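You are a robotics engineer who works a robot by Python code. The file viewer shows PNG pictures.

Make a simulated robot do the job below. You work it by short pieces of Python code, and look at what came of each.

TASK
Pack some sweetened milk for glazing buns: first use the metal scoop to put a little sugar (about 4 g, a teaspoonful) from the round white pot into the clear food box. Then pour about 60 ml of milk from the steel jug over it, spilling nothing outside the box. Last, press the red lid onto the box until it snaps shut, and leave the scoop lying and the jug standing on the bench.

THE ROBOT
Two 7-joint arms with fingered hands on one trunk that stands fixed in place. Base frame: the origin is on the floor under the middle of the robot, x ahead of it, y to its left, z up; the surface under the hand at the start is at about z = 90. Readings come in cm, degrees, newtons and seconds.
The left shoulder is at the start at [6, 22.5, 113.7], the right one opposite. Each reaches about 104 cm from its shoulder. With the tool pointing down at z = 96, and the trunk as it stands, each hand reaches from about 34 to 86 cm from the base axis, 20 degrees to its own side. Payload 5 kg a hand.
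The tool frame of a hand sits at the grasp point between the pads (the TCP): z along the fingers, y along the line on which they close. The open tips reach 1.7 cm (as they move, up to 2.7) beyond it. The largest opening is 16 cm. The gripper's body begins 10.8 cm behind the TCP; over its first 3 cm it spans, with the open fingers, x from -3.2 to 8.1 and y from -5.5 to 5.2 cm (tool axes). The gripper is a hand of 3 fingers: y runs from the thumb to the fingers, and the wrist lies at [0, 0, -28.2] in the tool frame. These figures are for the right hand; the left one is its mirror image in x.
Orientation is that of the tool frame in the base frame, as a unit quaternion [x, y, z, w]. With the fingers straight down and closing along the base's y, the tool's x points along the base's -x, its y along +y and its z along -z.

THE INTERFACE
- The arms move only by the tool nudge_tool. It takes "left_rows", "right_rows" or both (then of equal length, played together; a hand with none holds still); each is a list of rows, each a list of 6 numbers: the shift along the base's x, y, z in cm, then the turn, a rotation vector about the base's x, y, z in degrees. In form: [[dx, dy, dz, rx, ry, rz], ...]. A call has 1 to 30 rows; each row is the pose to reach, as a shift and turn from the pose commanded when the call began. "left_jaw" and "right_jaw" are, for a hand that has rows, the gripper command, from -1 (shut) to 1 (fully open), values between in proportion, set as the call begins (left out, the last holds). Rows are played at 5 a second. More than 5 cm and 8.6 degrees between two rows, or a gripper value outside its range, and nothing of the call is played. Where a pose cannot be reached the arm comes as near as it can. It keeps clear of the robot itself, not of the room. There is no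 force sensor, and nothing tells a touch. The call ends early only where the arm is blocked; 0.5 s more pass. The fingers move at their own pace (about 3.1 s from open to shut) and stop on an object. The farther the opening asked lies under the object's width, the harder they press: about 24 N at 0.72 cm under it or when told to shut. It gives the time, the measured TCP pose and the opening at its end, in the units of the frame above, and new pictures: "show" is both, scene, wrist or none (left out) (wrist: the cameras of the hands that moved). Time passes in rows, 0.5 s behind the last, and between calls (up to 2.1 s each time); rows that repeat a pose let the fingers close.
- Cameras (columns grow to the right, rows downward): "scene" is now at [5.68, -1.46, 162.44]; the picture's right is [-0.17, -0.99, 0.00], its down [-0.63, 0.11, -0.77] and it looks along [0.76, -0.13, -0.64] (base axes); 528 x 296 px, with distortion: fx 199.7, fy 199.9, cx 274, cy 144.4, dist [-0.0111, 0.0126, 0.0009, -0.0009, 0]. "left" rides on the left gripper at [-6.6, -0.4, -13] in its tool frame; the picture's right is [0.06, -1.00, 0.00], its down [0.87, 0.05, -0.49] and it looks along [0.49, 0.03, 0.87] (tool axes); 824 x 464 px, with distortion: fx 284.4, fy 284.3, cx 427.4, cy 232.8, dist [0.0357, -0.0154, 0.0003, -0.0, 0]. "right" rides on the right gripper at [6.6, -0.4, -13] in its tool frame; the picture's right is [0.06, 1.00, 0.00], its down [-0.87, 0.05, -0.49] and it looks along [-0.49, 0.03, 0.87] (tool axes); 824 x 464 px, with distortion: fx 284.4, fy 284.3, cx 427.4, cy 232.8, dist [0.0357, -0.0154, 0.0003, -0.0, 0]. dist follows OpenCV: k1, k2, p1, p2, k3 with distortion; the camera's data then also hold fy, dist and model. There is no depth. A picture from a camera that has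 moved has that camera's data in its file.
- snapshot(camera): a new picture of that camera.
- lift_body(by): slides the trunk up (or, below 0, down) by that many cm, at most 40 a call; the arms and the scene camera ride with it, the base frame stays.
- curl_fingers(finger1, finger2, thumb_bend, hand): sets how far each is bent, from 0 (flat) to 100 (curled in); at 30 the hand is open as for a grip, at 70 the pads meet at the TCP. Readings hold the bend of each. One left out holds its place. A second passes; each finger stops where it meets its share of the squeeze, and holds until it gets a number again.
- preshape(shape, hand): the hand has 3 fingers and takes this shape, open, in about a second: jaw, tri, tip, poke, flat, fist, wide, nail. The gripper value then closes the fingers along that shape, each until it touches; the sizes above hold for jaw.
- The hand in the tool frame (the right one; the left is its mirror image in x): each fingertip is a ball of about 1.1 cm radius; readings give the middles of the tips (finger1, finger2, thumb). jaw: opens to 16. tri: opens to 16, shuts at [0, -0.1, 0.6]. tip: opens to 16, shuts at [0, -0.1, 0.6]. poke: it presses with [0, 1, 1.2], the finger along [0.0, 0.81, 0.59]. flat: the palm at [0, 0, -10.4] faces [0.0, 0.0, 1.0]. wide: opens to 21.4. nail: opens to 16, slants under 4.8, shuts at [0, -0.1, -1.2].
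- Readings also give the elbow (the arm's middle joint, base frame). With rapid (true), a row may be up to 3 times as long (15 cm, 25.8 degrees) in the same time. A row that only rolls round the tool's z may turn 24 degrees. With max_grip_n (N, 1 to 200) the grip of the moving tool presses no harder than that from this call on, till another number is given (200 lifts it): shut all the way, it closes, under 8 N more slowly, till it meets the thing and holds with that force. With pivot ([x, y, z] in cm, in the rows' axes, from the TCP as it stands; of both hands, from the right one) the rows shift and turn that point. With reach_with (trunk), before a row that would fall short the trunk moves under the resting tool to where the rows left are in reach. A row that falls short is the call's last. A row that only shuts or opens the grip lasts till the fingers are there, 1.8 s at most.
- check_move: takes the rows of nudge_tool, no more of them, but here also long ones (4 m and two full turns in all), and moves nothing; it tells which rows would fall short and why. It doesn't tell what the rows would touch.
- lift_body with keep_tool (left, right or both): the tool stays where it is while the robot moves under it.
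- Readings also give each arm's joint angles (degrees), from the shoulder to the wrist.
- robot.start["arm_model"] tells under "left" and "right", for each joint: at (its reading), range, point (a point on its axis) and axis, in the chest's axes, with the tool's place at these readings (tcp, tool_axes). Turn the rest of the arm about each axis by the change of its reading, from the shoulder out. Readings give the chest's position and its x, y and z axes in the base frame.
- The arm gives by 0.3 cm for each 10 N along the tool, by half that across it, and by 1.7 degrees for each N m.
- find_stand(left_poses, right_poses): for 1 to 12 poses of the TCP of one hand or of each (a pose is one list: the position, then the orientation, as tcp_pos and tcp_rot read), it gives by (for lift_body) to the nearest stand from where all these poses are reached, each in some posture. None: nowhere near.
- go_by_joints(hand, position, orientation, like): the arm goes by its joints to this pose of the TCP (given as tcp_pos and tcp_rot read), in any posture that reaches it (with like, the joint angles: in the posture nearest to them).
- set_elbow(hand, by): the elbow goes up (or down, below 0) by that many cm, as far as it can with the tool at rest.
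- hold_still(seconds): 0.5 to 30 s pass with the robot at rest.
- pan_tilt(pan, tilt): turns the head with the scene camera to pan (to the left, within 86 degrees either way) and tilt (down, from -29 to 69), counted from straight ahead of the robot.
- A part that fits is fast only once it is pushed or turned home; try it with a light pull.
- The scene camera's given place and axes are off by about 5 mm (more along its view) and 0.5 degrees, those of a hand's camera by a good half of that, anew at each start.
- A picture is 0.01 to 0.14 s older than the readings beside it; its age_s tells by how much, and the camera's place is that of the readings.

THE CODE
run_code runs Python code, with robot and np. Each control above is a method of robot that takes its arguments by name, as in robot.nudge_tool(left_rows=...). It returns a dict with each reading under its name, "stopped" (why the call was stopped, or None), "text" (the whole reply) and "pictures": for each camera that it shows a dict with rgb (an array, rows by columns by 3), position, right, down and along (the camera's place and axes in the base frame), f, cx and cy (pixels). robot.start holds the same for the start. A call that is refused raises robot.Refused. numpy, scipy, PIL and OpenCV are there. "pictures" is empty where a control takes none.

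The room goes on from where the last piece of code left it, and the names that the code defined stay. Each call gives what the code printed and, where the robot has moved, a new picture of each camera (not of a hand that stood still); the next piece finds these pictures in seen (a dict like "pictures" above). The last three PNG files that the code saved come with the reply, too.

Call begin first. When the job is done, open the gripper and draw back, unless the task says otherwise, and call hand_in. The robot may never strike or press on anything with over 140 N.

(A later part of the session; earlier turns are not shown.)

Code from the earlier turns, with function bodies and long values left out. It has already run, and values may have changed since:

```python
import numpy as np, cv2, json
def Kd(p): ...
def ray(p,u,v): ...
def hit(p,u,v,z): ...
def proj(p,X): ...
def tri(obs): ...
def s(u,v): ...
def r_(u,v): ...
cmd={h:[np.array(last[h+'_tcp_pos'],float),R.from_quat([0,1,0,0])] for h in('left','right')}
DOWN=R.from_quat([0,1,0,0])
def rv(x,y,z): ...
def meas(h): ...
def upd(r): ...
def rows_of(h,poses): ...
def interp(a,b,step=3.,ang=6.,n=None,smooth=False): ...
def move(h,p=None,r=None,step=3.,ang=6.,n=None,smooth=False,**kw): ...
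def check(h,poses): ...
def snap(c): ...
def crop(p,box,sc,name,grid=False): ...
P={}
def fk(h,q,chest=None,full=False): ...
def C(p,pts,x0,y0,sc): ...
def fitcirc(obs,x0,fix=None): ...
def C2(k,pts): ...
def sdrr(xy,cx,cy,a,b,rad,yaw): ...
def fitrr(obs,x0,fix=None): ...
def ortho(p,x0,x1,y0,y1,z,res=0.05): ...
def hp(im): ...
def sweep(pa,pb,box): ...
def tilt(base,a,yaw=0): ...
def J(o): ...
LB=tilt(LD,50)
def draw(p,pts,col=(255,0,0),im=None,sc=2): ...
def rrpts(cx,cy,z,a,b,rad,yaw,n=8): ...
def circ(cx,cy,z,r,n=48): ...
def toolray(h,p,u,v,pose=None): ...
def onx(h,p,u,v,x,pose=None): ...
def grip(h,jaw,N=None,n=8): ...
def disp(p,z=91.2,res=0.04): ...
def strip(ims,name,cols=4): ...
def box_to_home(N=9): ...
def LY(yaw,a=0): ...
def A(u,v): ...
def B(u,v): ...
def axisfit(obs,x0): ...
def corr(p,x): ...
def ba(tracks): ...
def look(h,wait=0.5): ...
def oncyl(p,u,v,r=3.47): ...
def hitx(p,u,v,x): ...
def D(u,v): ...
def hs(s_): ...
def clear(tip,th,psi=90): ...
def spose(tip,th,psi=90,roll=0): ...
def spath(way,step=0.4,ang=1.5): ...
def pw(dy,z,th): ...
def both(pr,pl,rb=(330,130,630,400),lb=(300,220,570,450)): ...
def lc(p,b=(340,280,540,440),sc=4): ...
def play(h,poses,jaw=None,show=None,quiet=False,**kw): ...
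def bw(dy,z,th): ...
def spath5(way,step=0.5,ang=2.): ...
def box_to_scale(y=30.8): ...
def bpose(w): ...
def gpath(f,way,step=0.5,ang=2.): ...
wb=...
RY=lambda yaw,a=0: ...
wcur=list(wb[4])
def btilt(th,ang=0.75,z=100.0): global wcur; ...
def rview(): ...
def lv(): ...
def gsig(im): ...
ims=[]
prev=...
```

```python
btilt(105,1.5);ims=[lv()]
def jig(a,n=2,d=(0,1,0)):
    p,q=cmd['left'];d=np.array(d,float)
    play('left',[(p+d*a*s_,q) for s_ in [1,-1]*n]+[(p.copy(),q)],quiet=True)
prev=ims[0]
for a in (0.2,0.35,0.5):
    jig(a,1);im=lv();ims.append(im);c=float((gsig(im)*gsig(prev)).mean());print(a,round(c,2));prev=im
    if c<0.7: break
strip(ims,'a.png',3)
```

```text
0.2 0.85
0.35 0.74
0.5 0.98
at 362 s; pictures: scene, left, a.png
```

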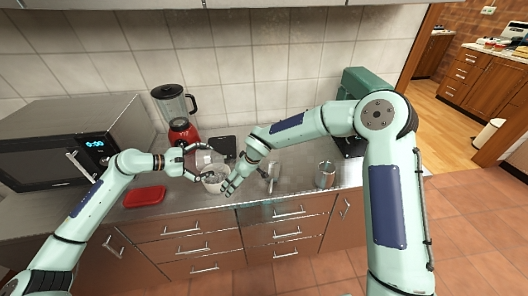

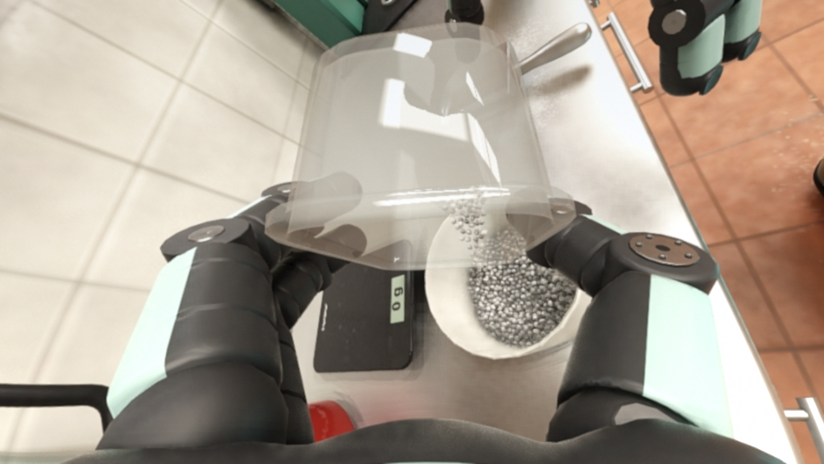

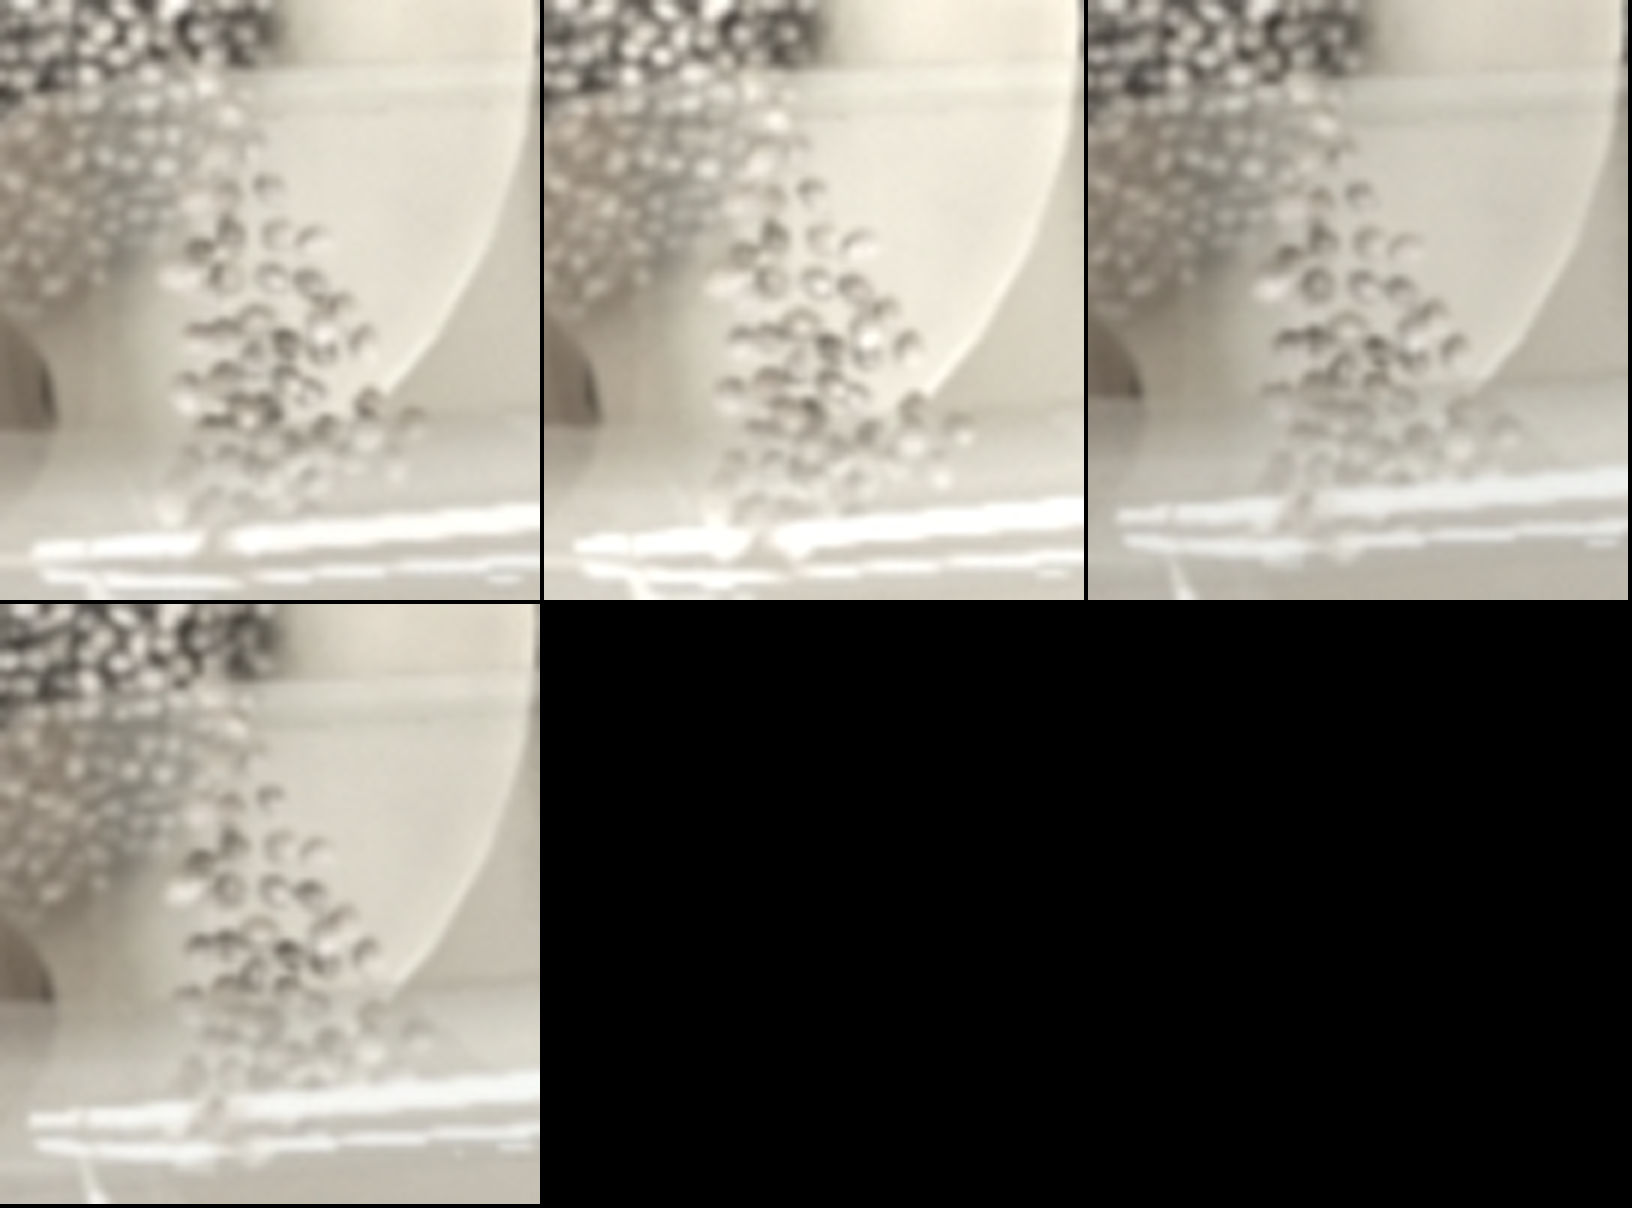

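```python
grip('left',-1,18,n=2)
btilt(88,2.0,100.5);upd(robot.hold_still(seconds=1.0));ims=[lv()]
btilt(100,1.5);ims.append(lv())
btilt(104,0.8);ims.append(lv())
btilt(107,0.6);ims.append(lv())
strip(ims,'a.png',3)
```

```text
left t 362.6 pos [ 71.22  15.18 107.82] err [ 0.05  0.13 -0.18] roterr [-0.02 -0.16  0.14] open 7.45 J [57.7, 90.6, 99.6, 94.0, -89.2, 68.6, -11.4]
[[-1.5, 4.41, 0.59], [1.47, 4.69, 0.6], [0.04, -5.23, 0.46]] [53.0, 52.0, 50.0]
at 371 s; pictures: scene, a.png
```

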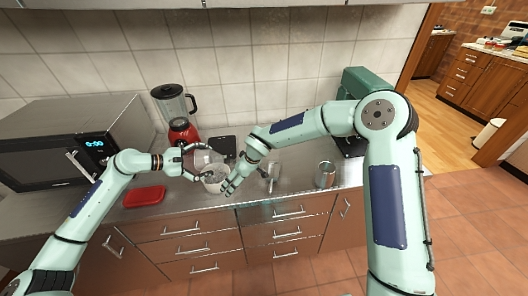

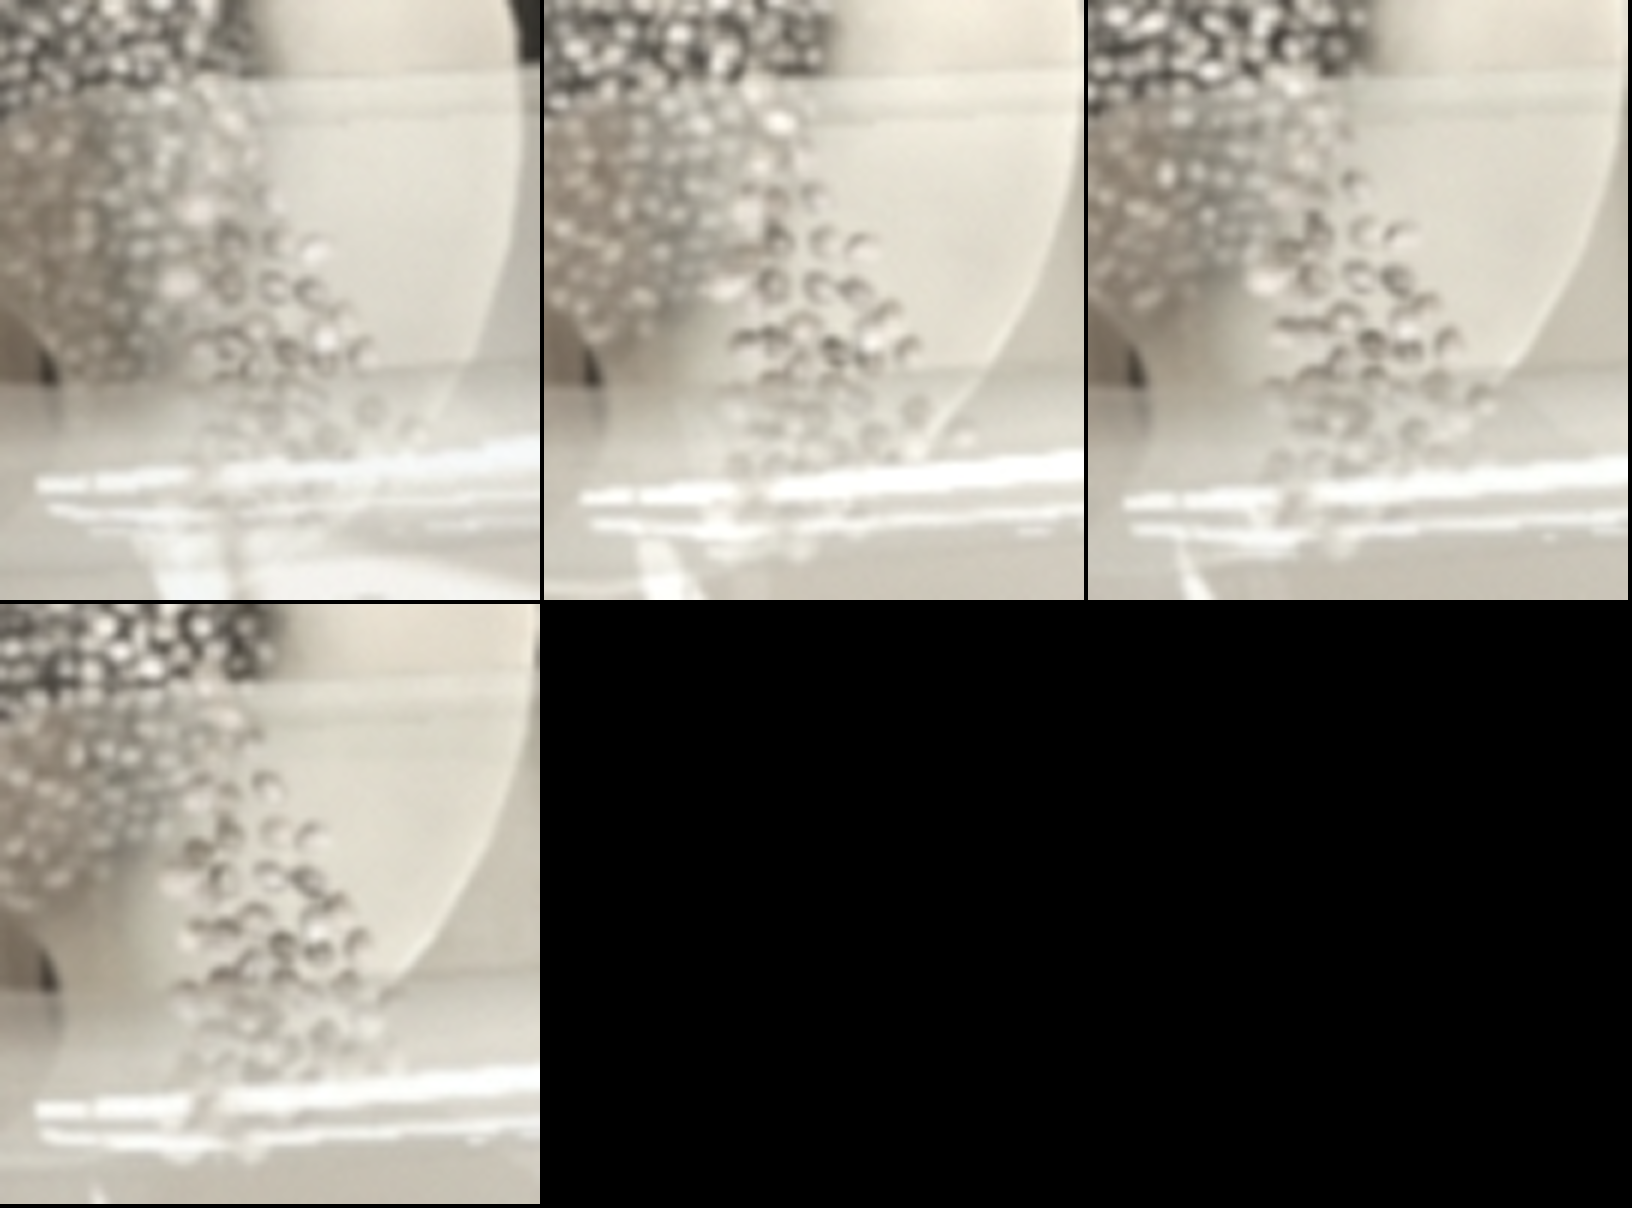

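```python
ims=[];prev=lv()
for a in (0.8,1.1,1.4):
    jig(a,1);im=lv();ims.append(im);c=float((gsig(im)*gsig(prev)).mean());print(a,round(c,2));prev=im
    if c<0.6: break
strip(ims,'a.png',3)
```

```text
0.8 0.77
1.1 0.1
at 373 s; pictures: scene, a.png
```

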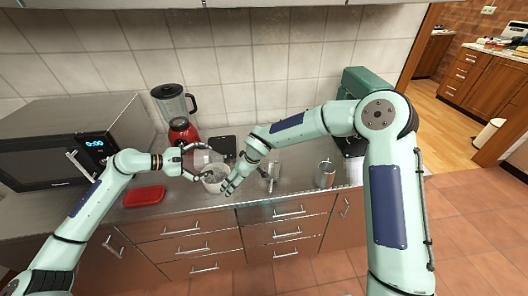

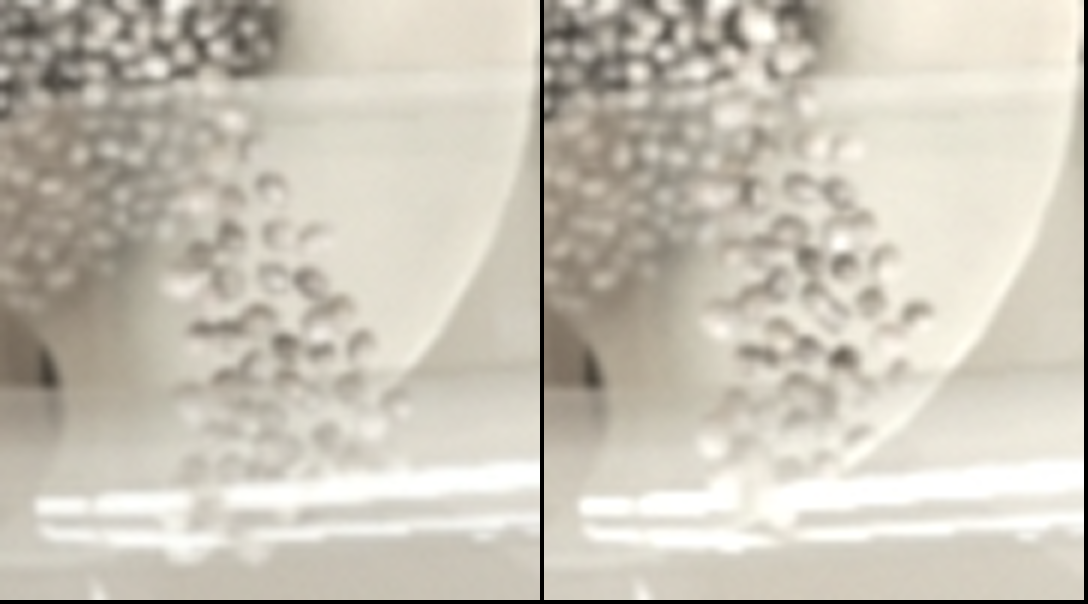

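```python
ims=[lv()];jig(1.1,1);upd(robot.hold_still(seconds=0.5));ims.append(lv());strip(ims,'a.png',3)
```

```text
at 375 s; pictures: scene, a.png
```

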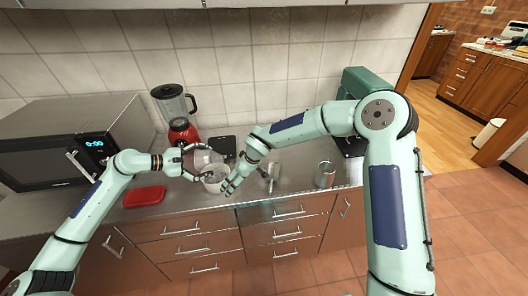

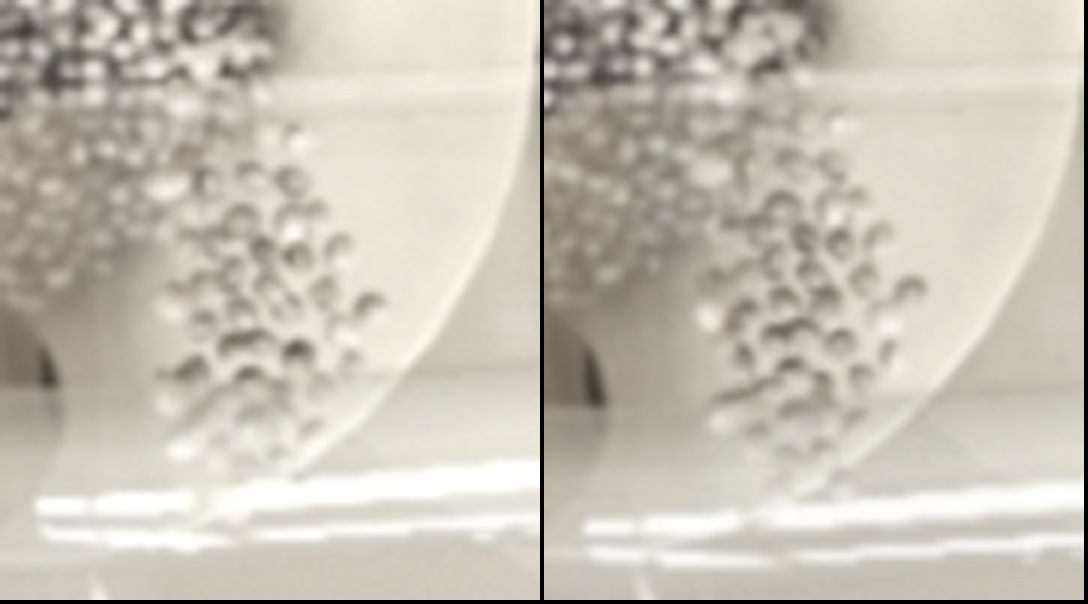

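```python
ims=[]
jig(1.15,1);upd(robot.hold_still(seconds=0.5));ims.append(lv());strip(ims,'a.png',3)
c=float((gsig(ims[0])*gsig(prev)).mean());print(c)
```

```text
0.08947820961475372
at 377 s; pictures: scene, a.png
```

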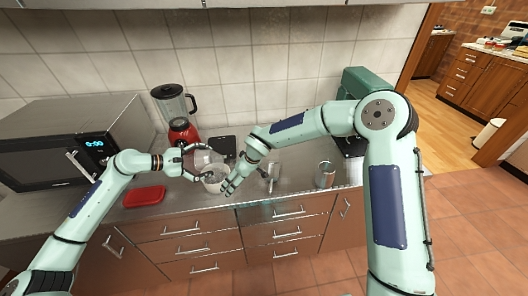

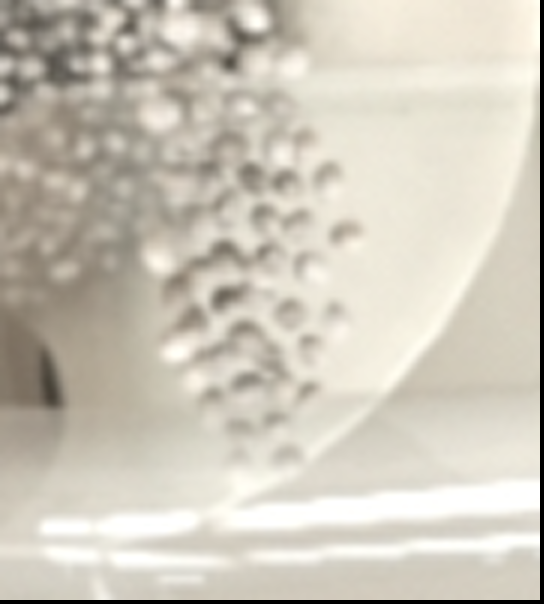

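```python
def lv2():
    a=np.mean([look('left',0)['rgb'] for i in range(3)],0).astype(np.uint8);return lc({'rgb':a},(435,190,515,300),9)
def rv2():
    a=np.mean([look('right',0)['rgb'] for i in range(3)],0).astype(np.uint8);return lc({'rgb':a},(410,260,500,330),10)
strip([lv2(),rv2()],'a.png')
```

```text
at 377 s; pictures: a.png
```

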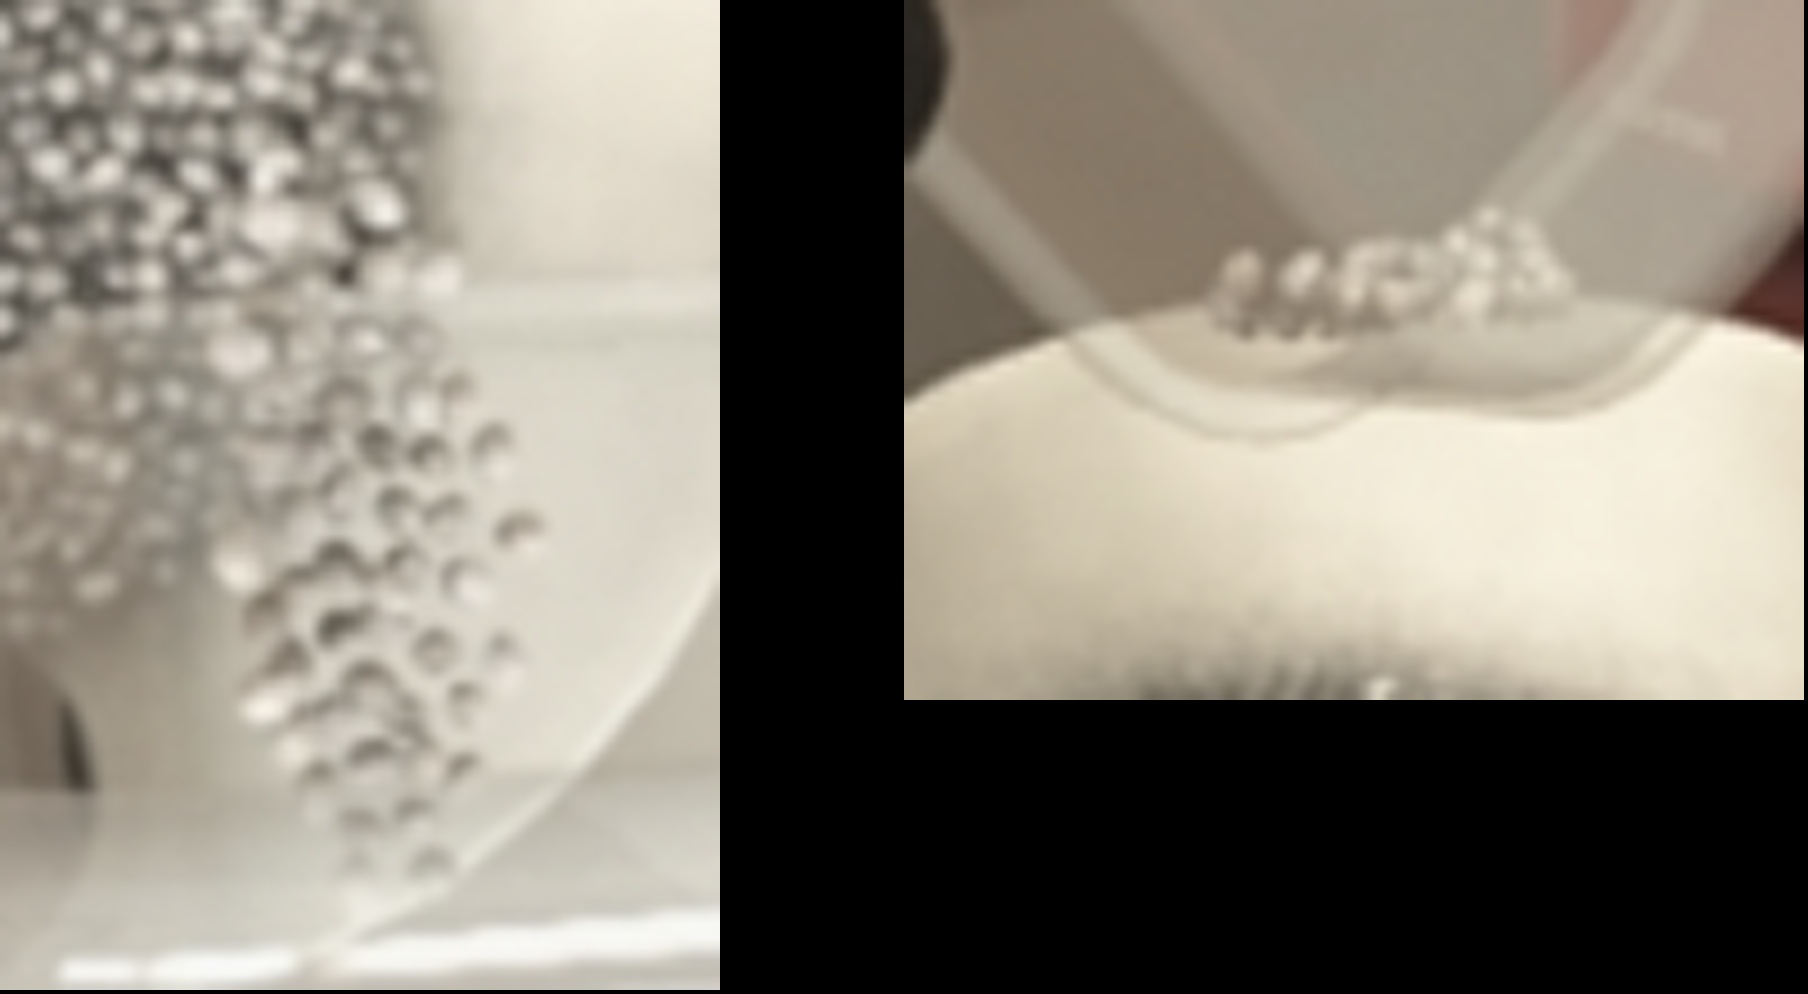

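```python
jig(1.15,1);upd(robot.hold_still(seconds=1.0));strip([lv2()],'a.png')
```

```text
at 379 s; pictures: scene, a.png
```

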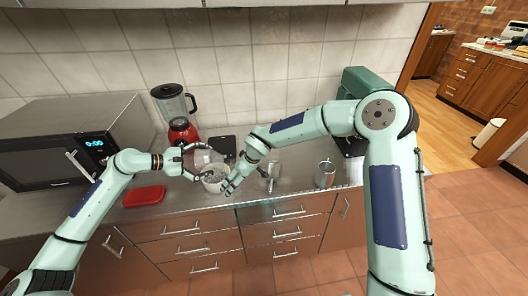

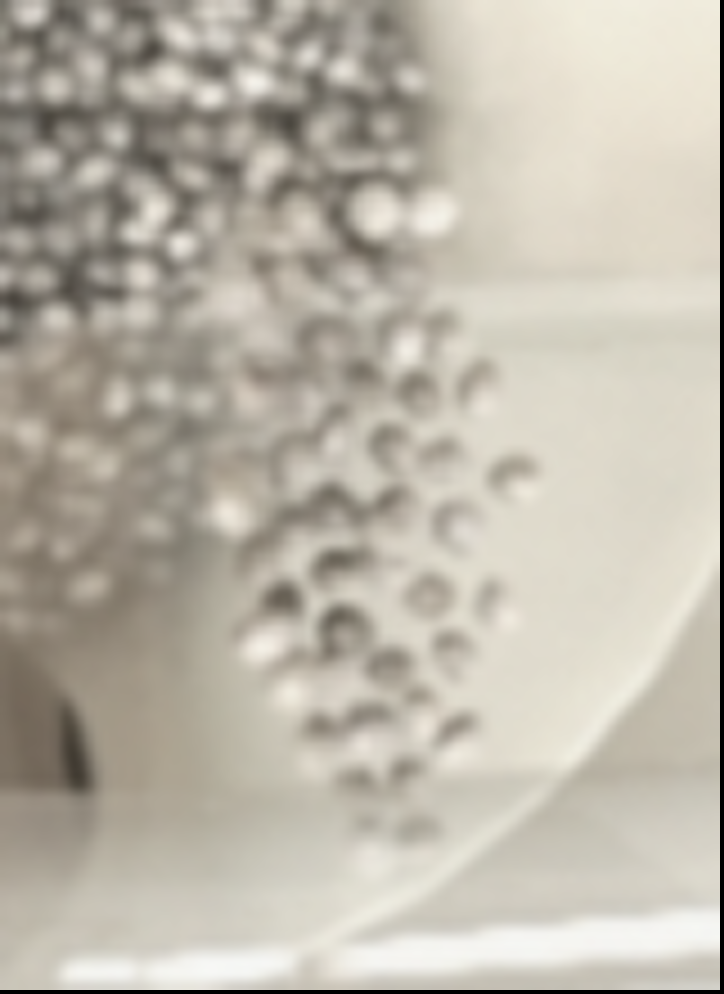

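```python
ims=[]
for i in range(2):
    jig(1.15,1);upd(robot.hold_still(seconds=1.0));ims.append(lv2())
strip(ims,'a.png')
```

```text
at 383 s; pictures: scene, a.png
```

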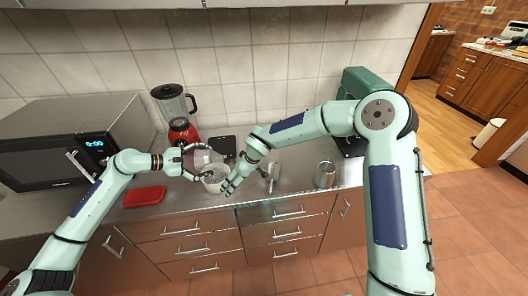

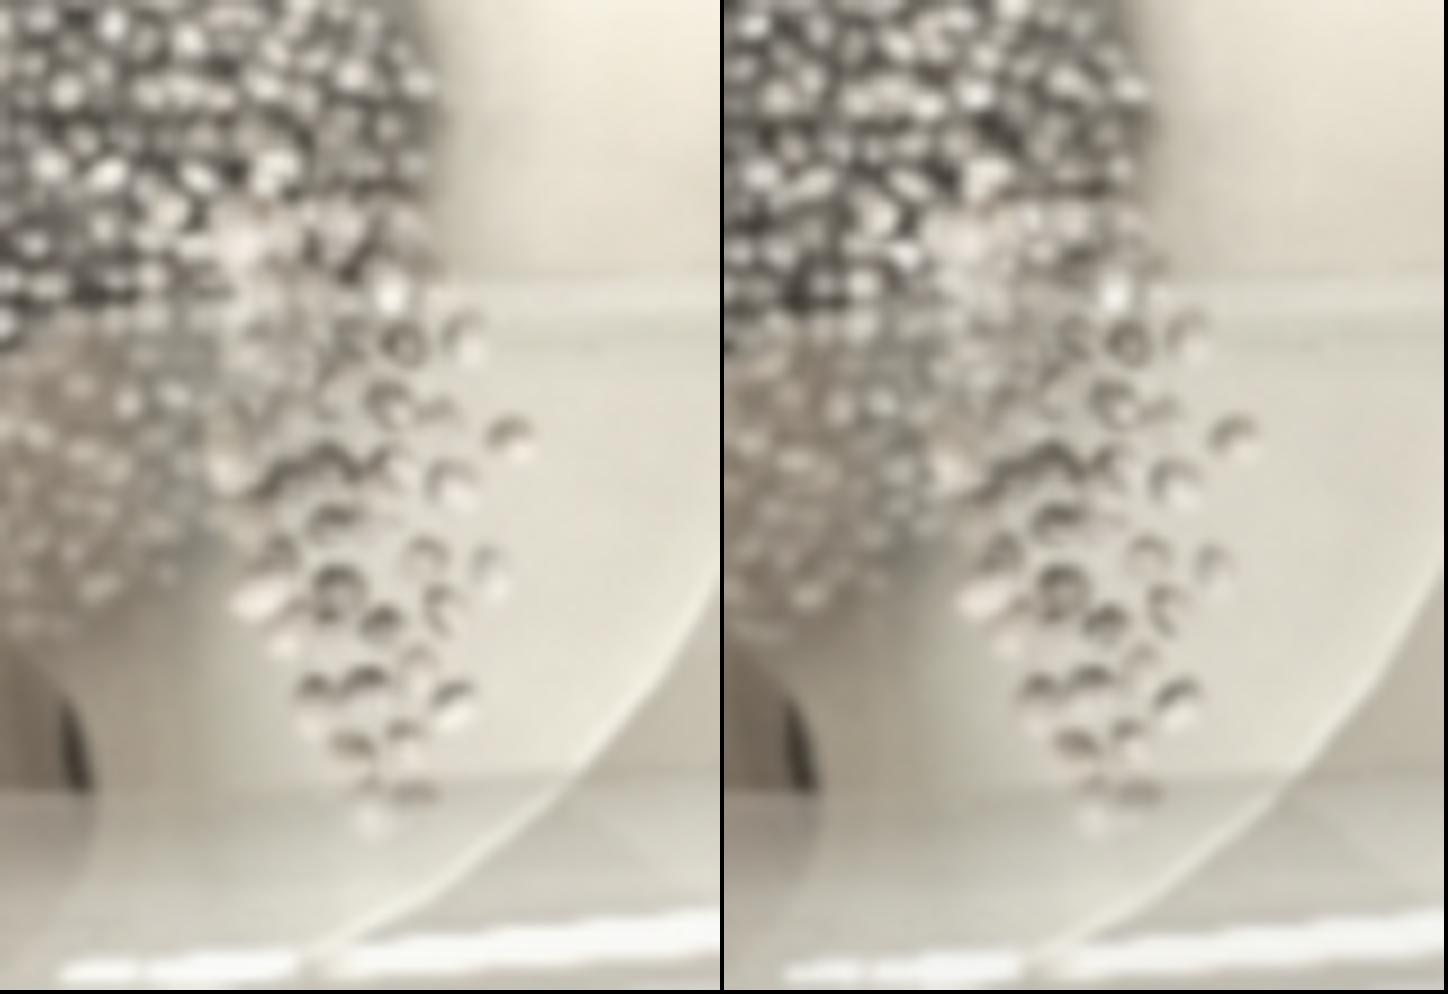

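```python
jig(1.25,1);upd(robot.hold_still(seconds=1.0));strip([lv2()],'a.png')
```

```text
at 385 s; pictures: scene, a.png
```

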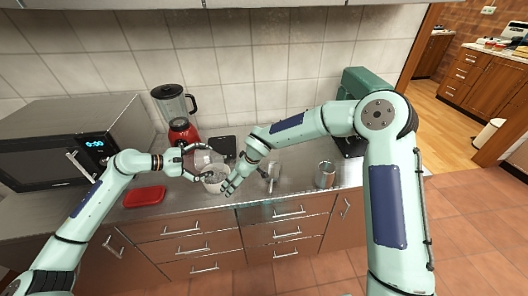

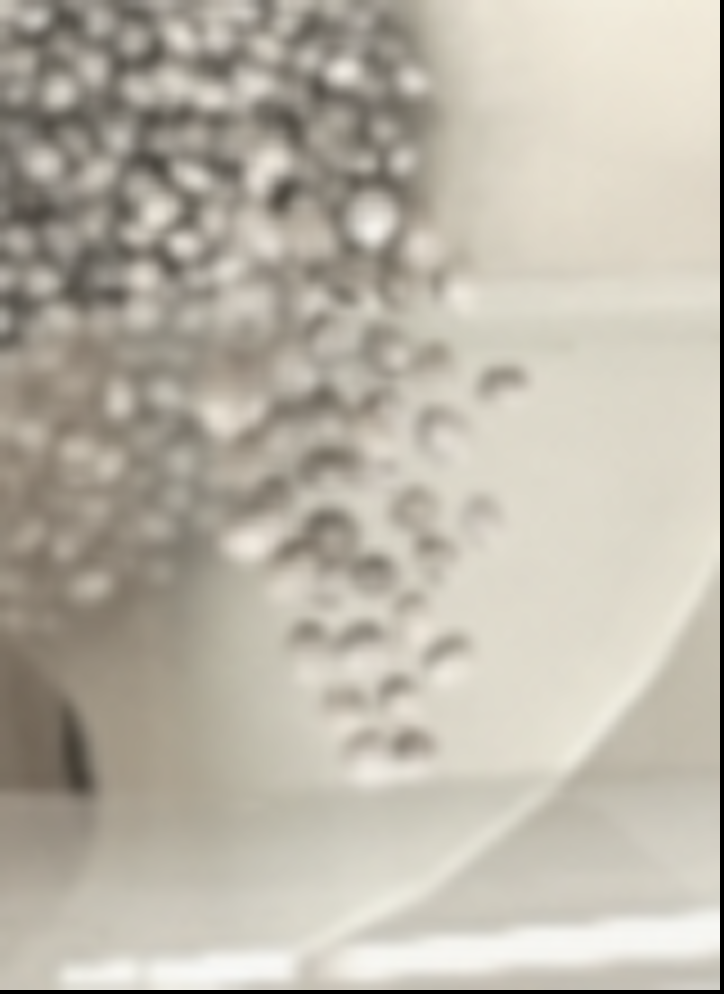

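```python
jig(1.2,1);upd(robot.hold_still(seconds=1.0));ims=[lv2()]
btilt(88,2.0,100.5)
play('left',gpath(bpose,[wcur,wb[3]],0.6,2.5),quiet=True)
move('right',[55,-25,112],tilt(DOWN,10),quiet=True)
move('right',[45,-42,116],tilt(DOWN,10),quiet=True)
play('left',gpath(bpose,[wb[3],wb[2]],0.6,2.5),quiet=True);ims.append(lv2())
strip(ims,'a.png')
```

```text
at 399 s; pictures: scene, right, left, a.png
```

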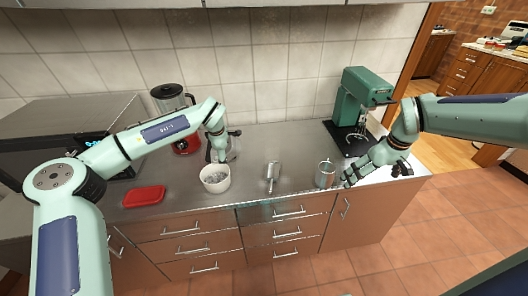

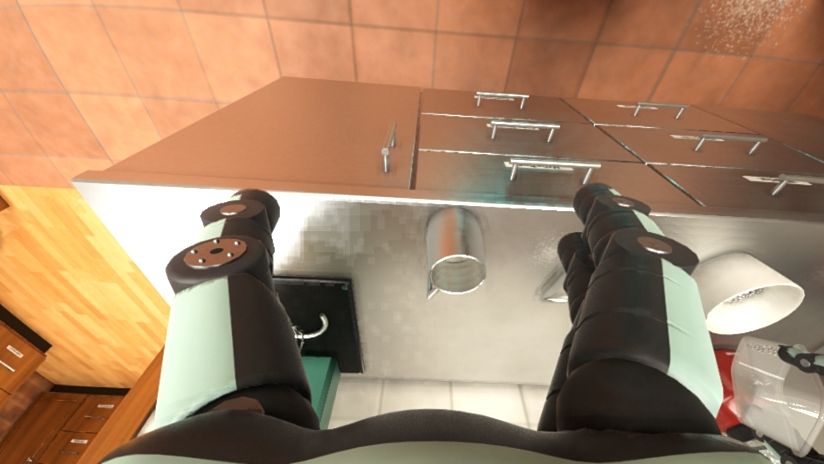

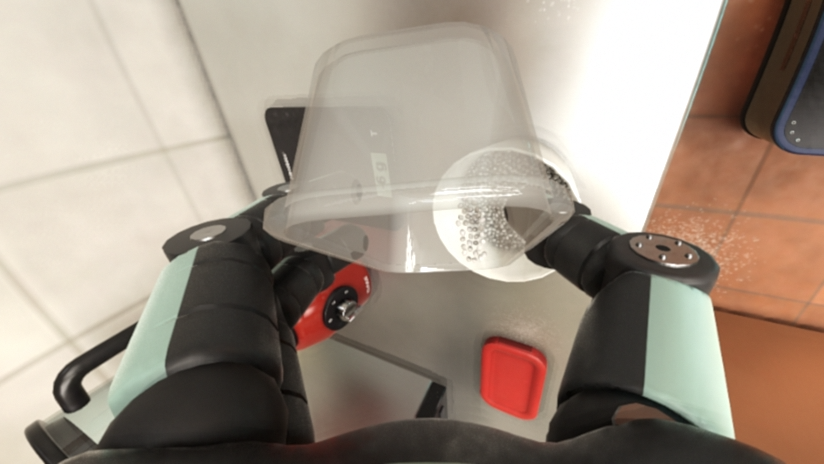

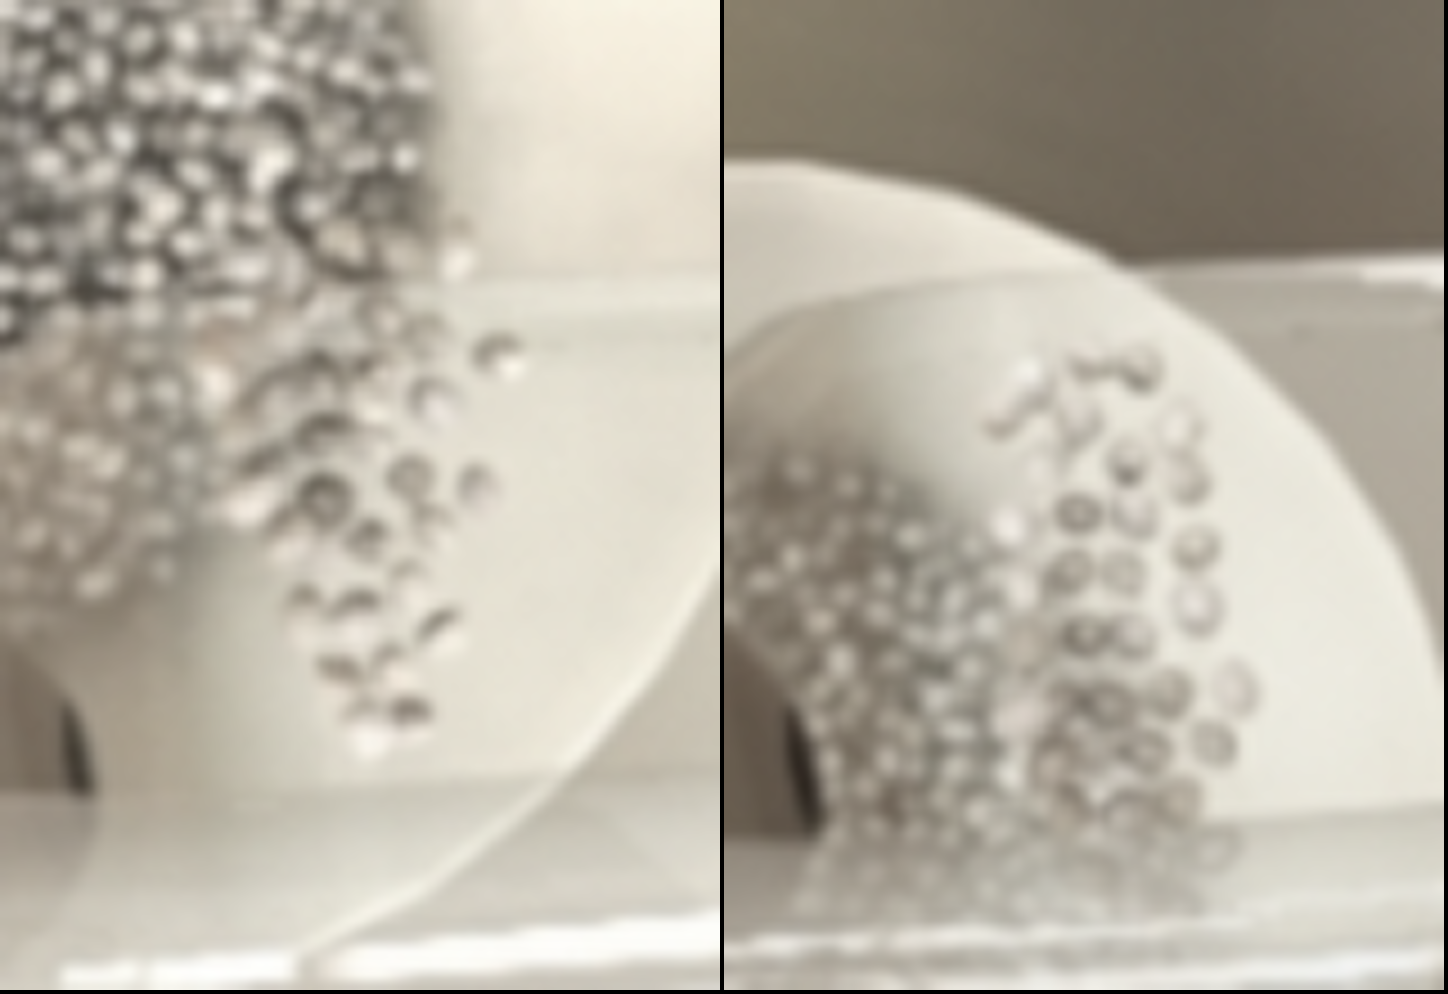

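```python
play('left',gpath(bpose,[wb[2],wb[1],wb[0]],0.7,3),quiet=True)
P['t']=look('left')
move('left',[84,14,106.5],LB,step=2,smooth=True,quiet=True)
move('right',[62,-8,113],DOWN,quiet=True)
move('left',[97,13.3,104],step=2,smooth=True,quiet=True)
move('left',[101.5,13.3,98],step=1.5,smooth=True,quiet=True)
ims=[disp(look('right'))]
move('left',[101.5,13.3,96.15],step=0.5);ims.append(disp(look('right')))
move('left',[101.5,13.3,96.0],step=0.5);ims.append(disp(look('right')))
grip('left',J(11),n=6)
ims+=[disp(look('right',1.5)) for i in range(3)]
strip(ims,'a.png',3);crop(P['t'],(250,10,600,290),4,'b.png')
```

```text
left t 419.0 pos [101.37  13.42  96.13] err [-0.13  0.12 -0.02] roterr [-0.1  -0.16 -0.05] open 7.39 J [7.2, 86.6, 51.5, 33.5, -116.1, 43.0, -59.4]
left t 420.1 pos [101.43  13.41  96.08] err [-0.07  0.11  0.08] roterr [-0.21 -0.16 -0.35] open 7.39 J [7.1, 86.7, 51.5, 33.3, -116.0, 43.0, -59.7]
left t 423.4 pos [101.43  13.47  95.93] err [-0.07  0.17 -0.07] roterr [-0.26 -0.31 -0.25] open 10.91 J [7.2, 86.7, 51.4, 33.5, -116.2, 42.8, -59.2]
[[-1.55, 6.51, 0.71], [1.56, 6.46, 0.62], [-0.05, -6.65, 0.51]] [43.0, 43.0, 43.0]
at 428 s; pictures: scene, right, left, a.png, b.png
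```

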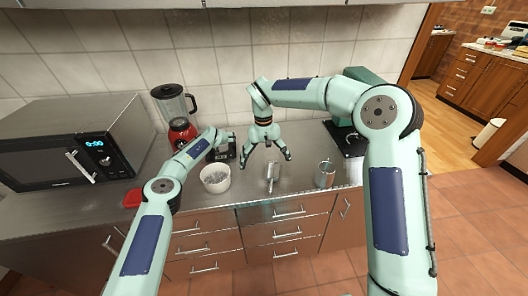

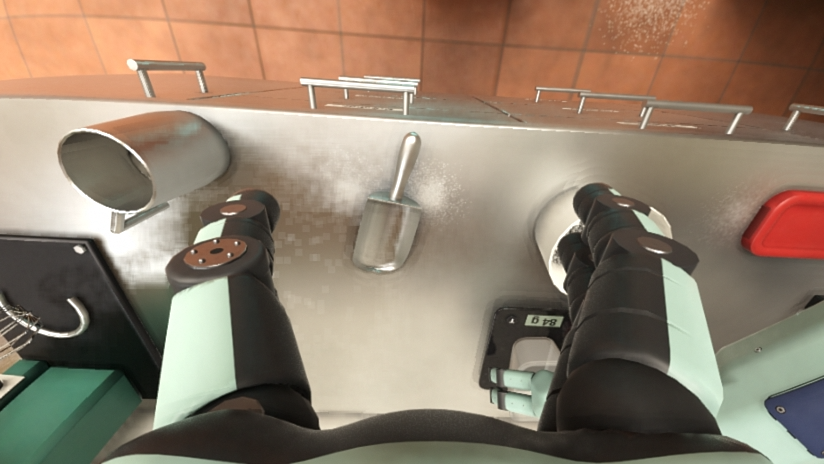

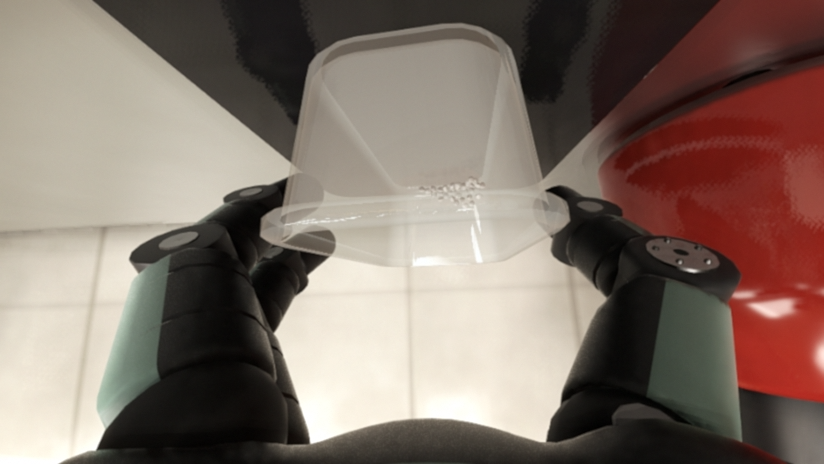

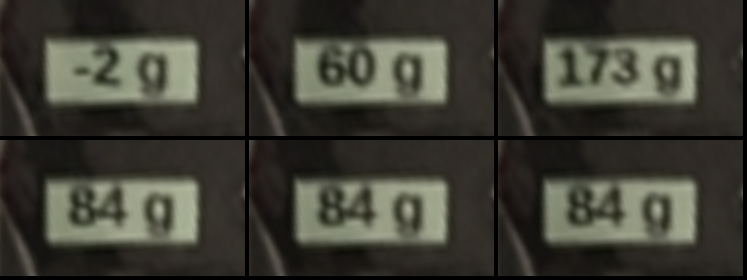

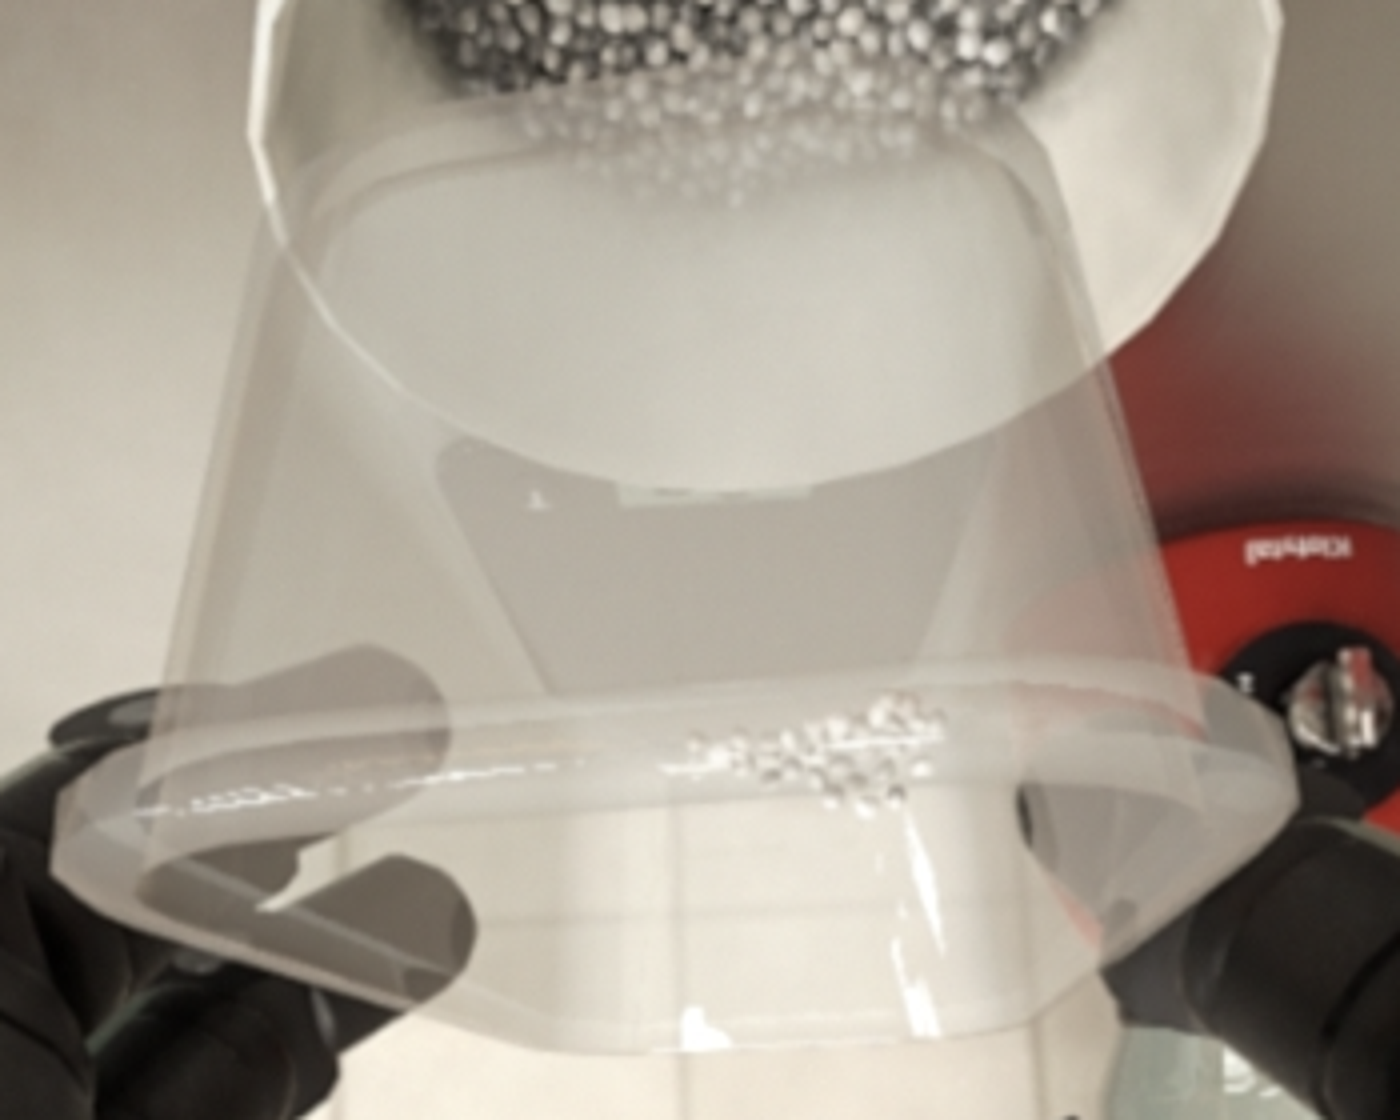

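```python
move('left',[99,13.4,102],step=1.0,quiet=True)
move('left',[92,14,108],step=2,quiet=True)
P['l18']=look('left')
move('left',[80,28,109],LY(-20,35),jaw=1,quiet=True)
move('left',[78,29,106],LY(-40,25))
P['l19']=look('left')
move('right',[68,-33,110],DOWN,quiet=True);P['j3']=look('right')
move('right',[58,-40,108],tilt(DOWN,15),quiet=True);P['j4']=look('right')
crop(P['l19'],(300,130,600,330),5,'a.png');crop(P['j3'],(280,20,530,230),5,'b.png');crop(P['j4'],(350,80,600,290),5,'c.png')
```

```text
left t 434.9 pos [ 77.93  29.15 105.98] err [-0.07  0.15 -0.02] roterr [-0.38 -0.21 -0.32] open 16.0 J [40.1, 57.8, 64.9, 72.8, -82.6, 74.1, -129.2]
at 440 s; pictures: scene, right, left, a.png, b.png, c.png
```

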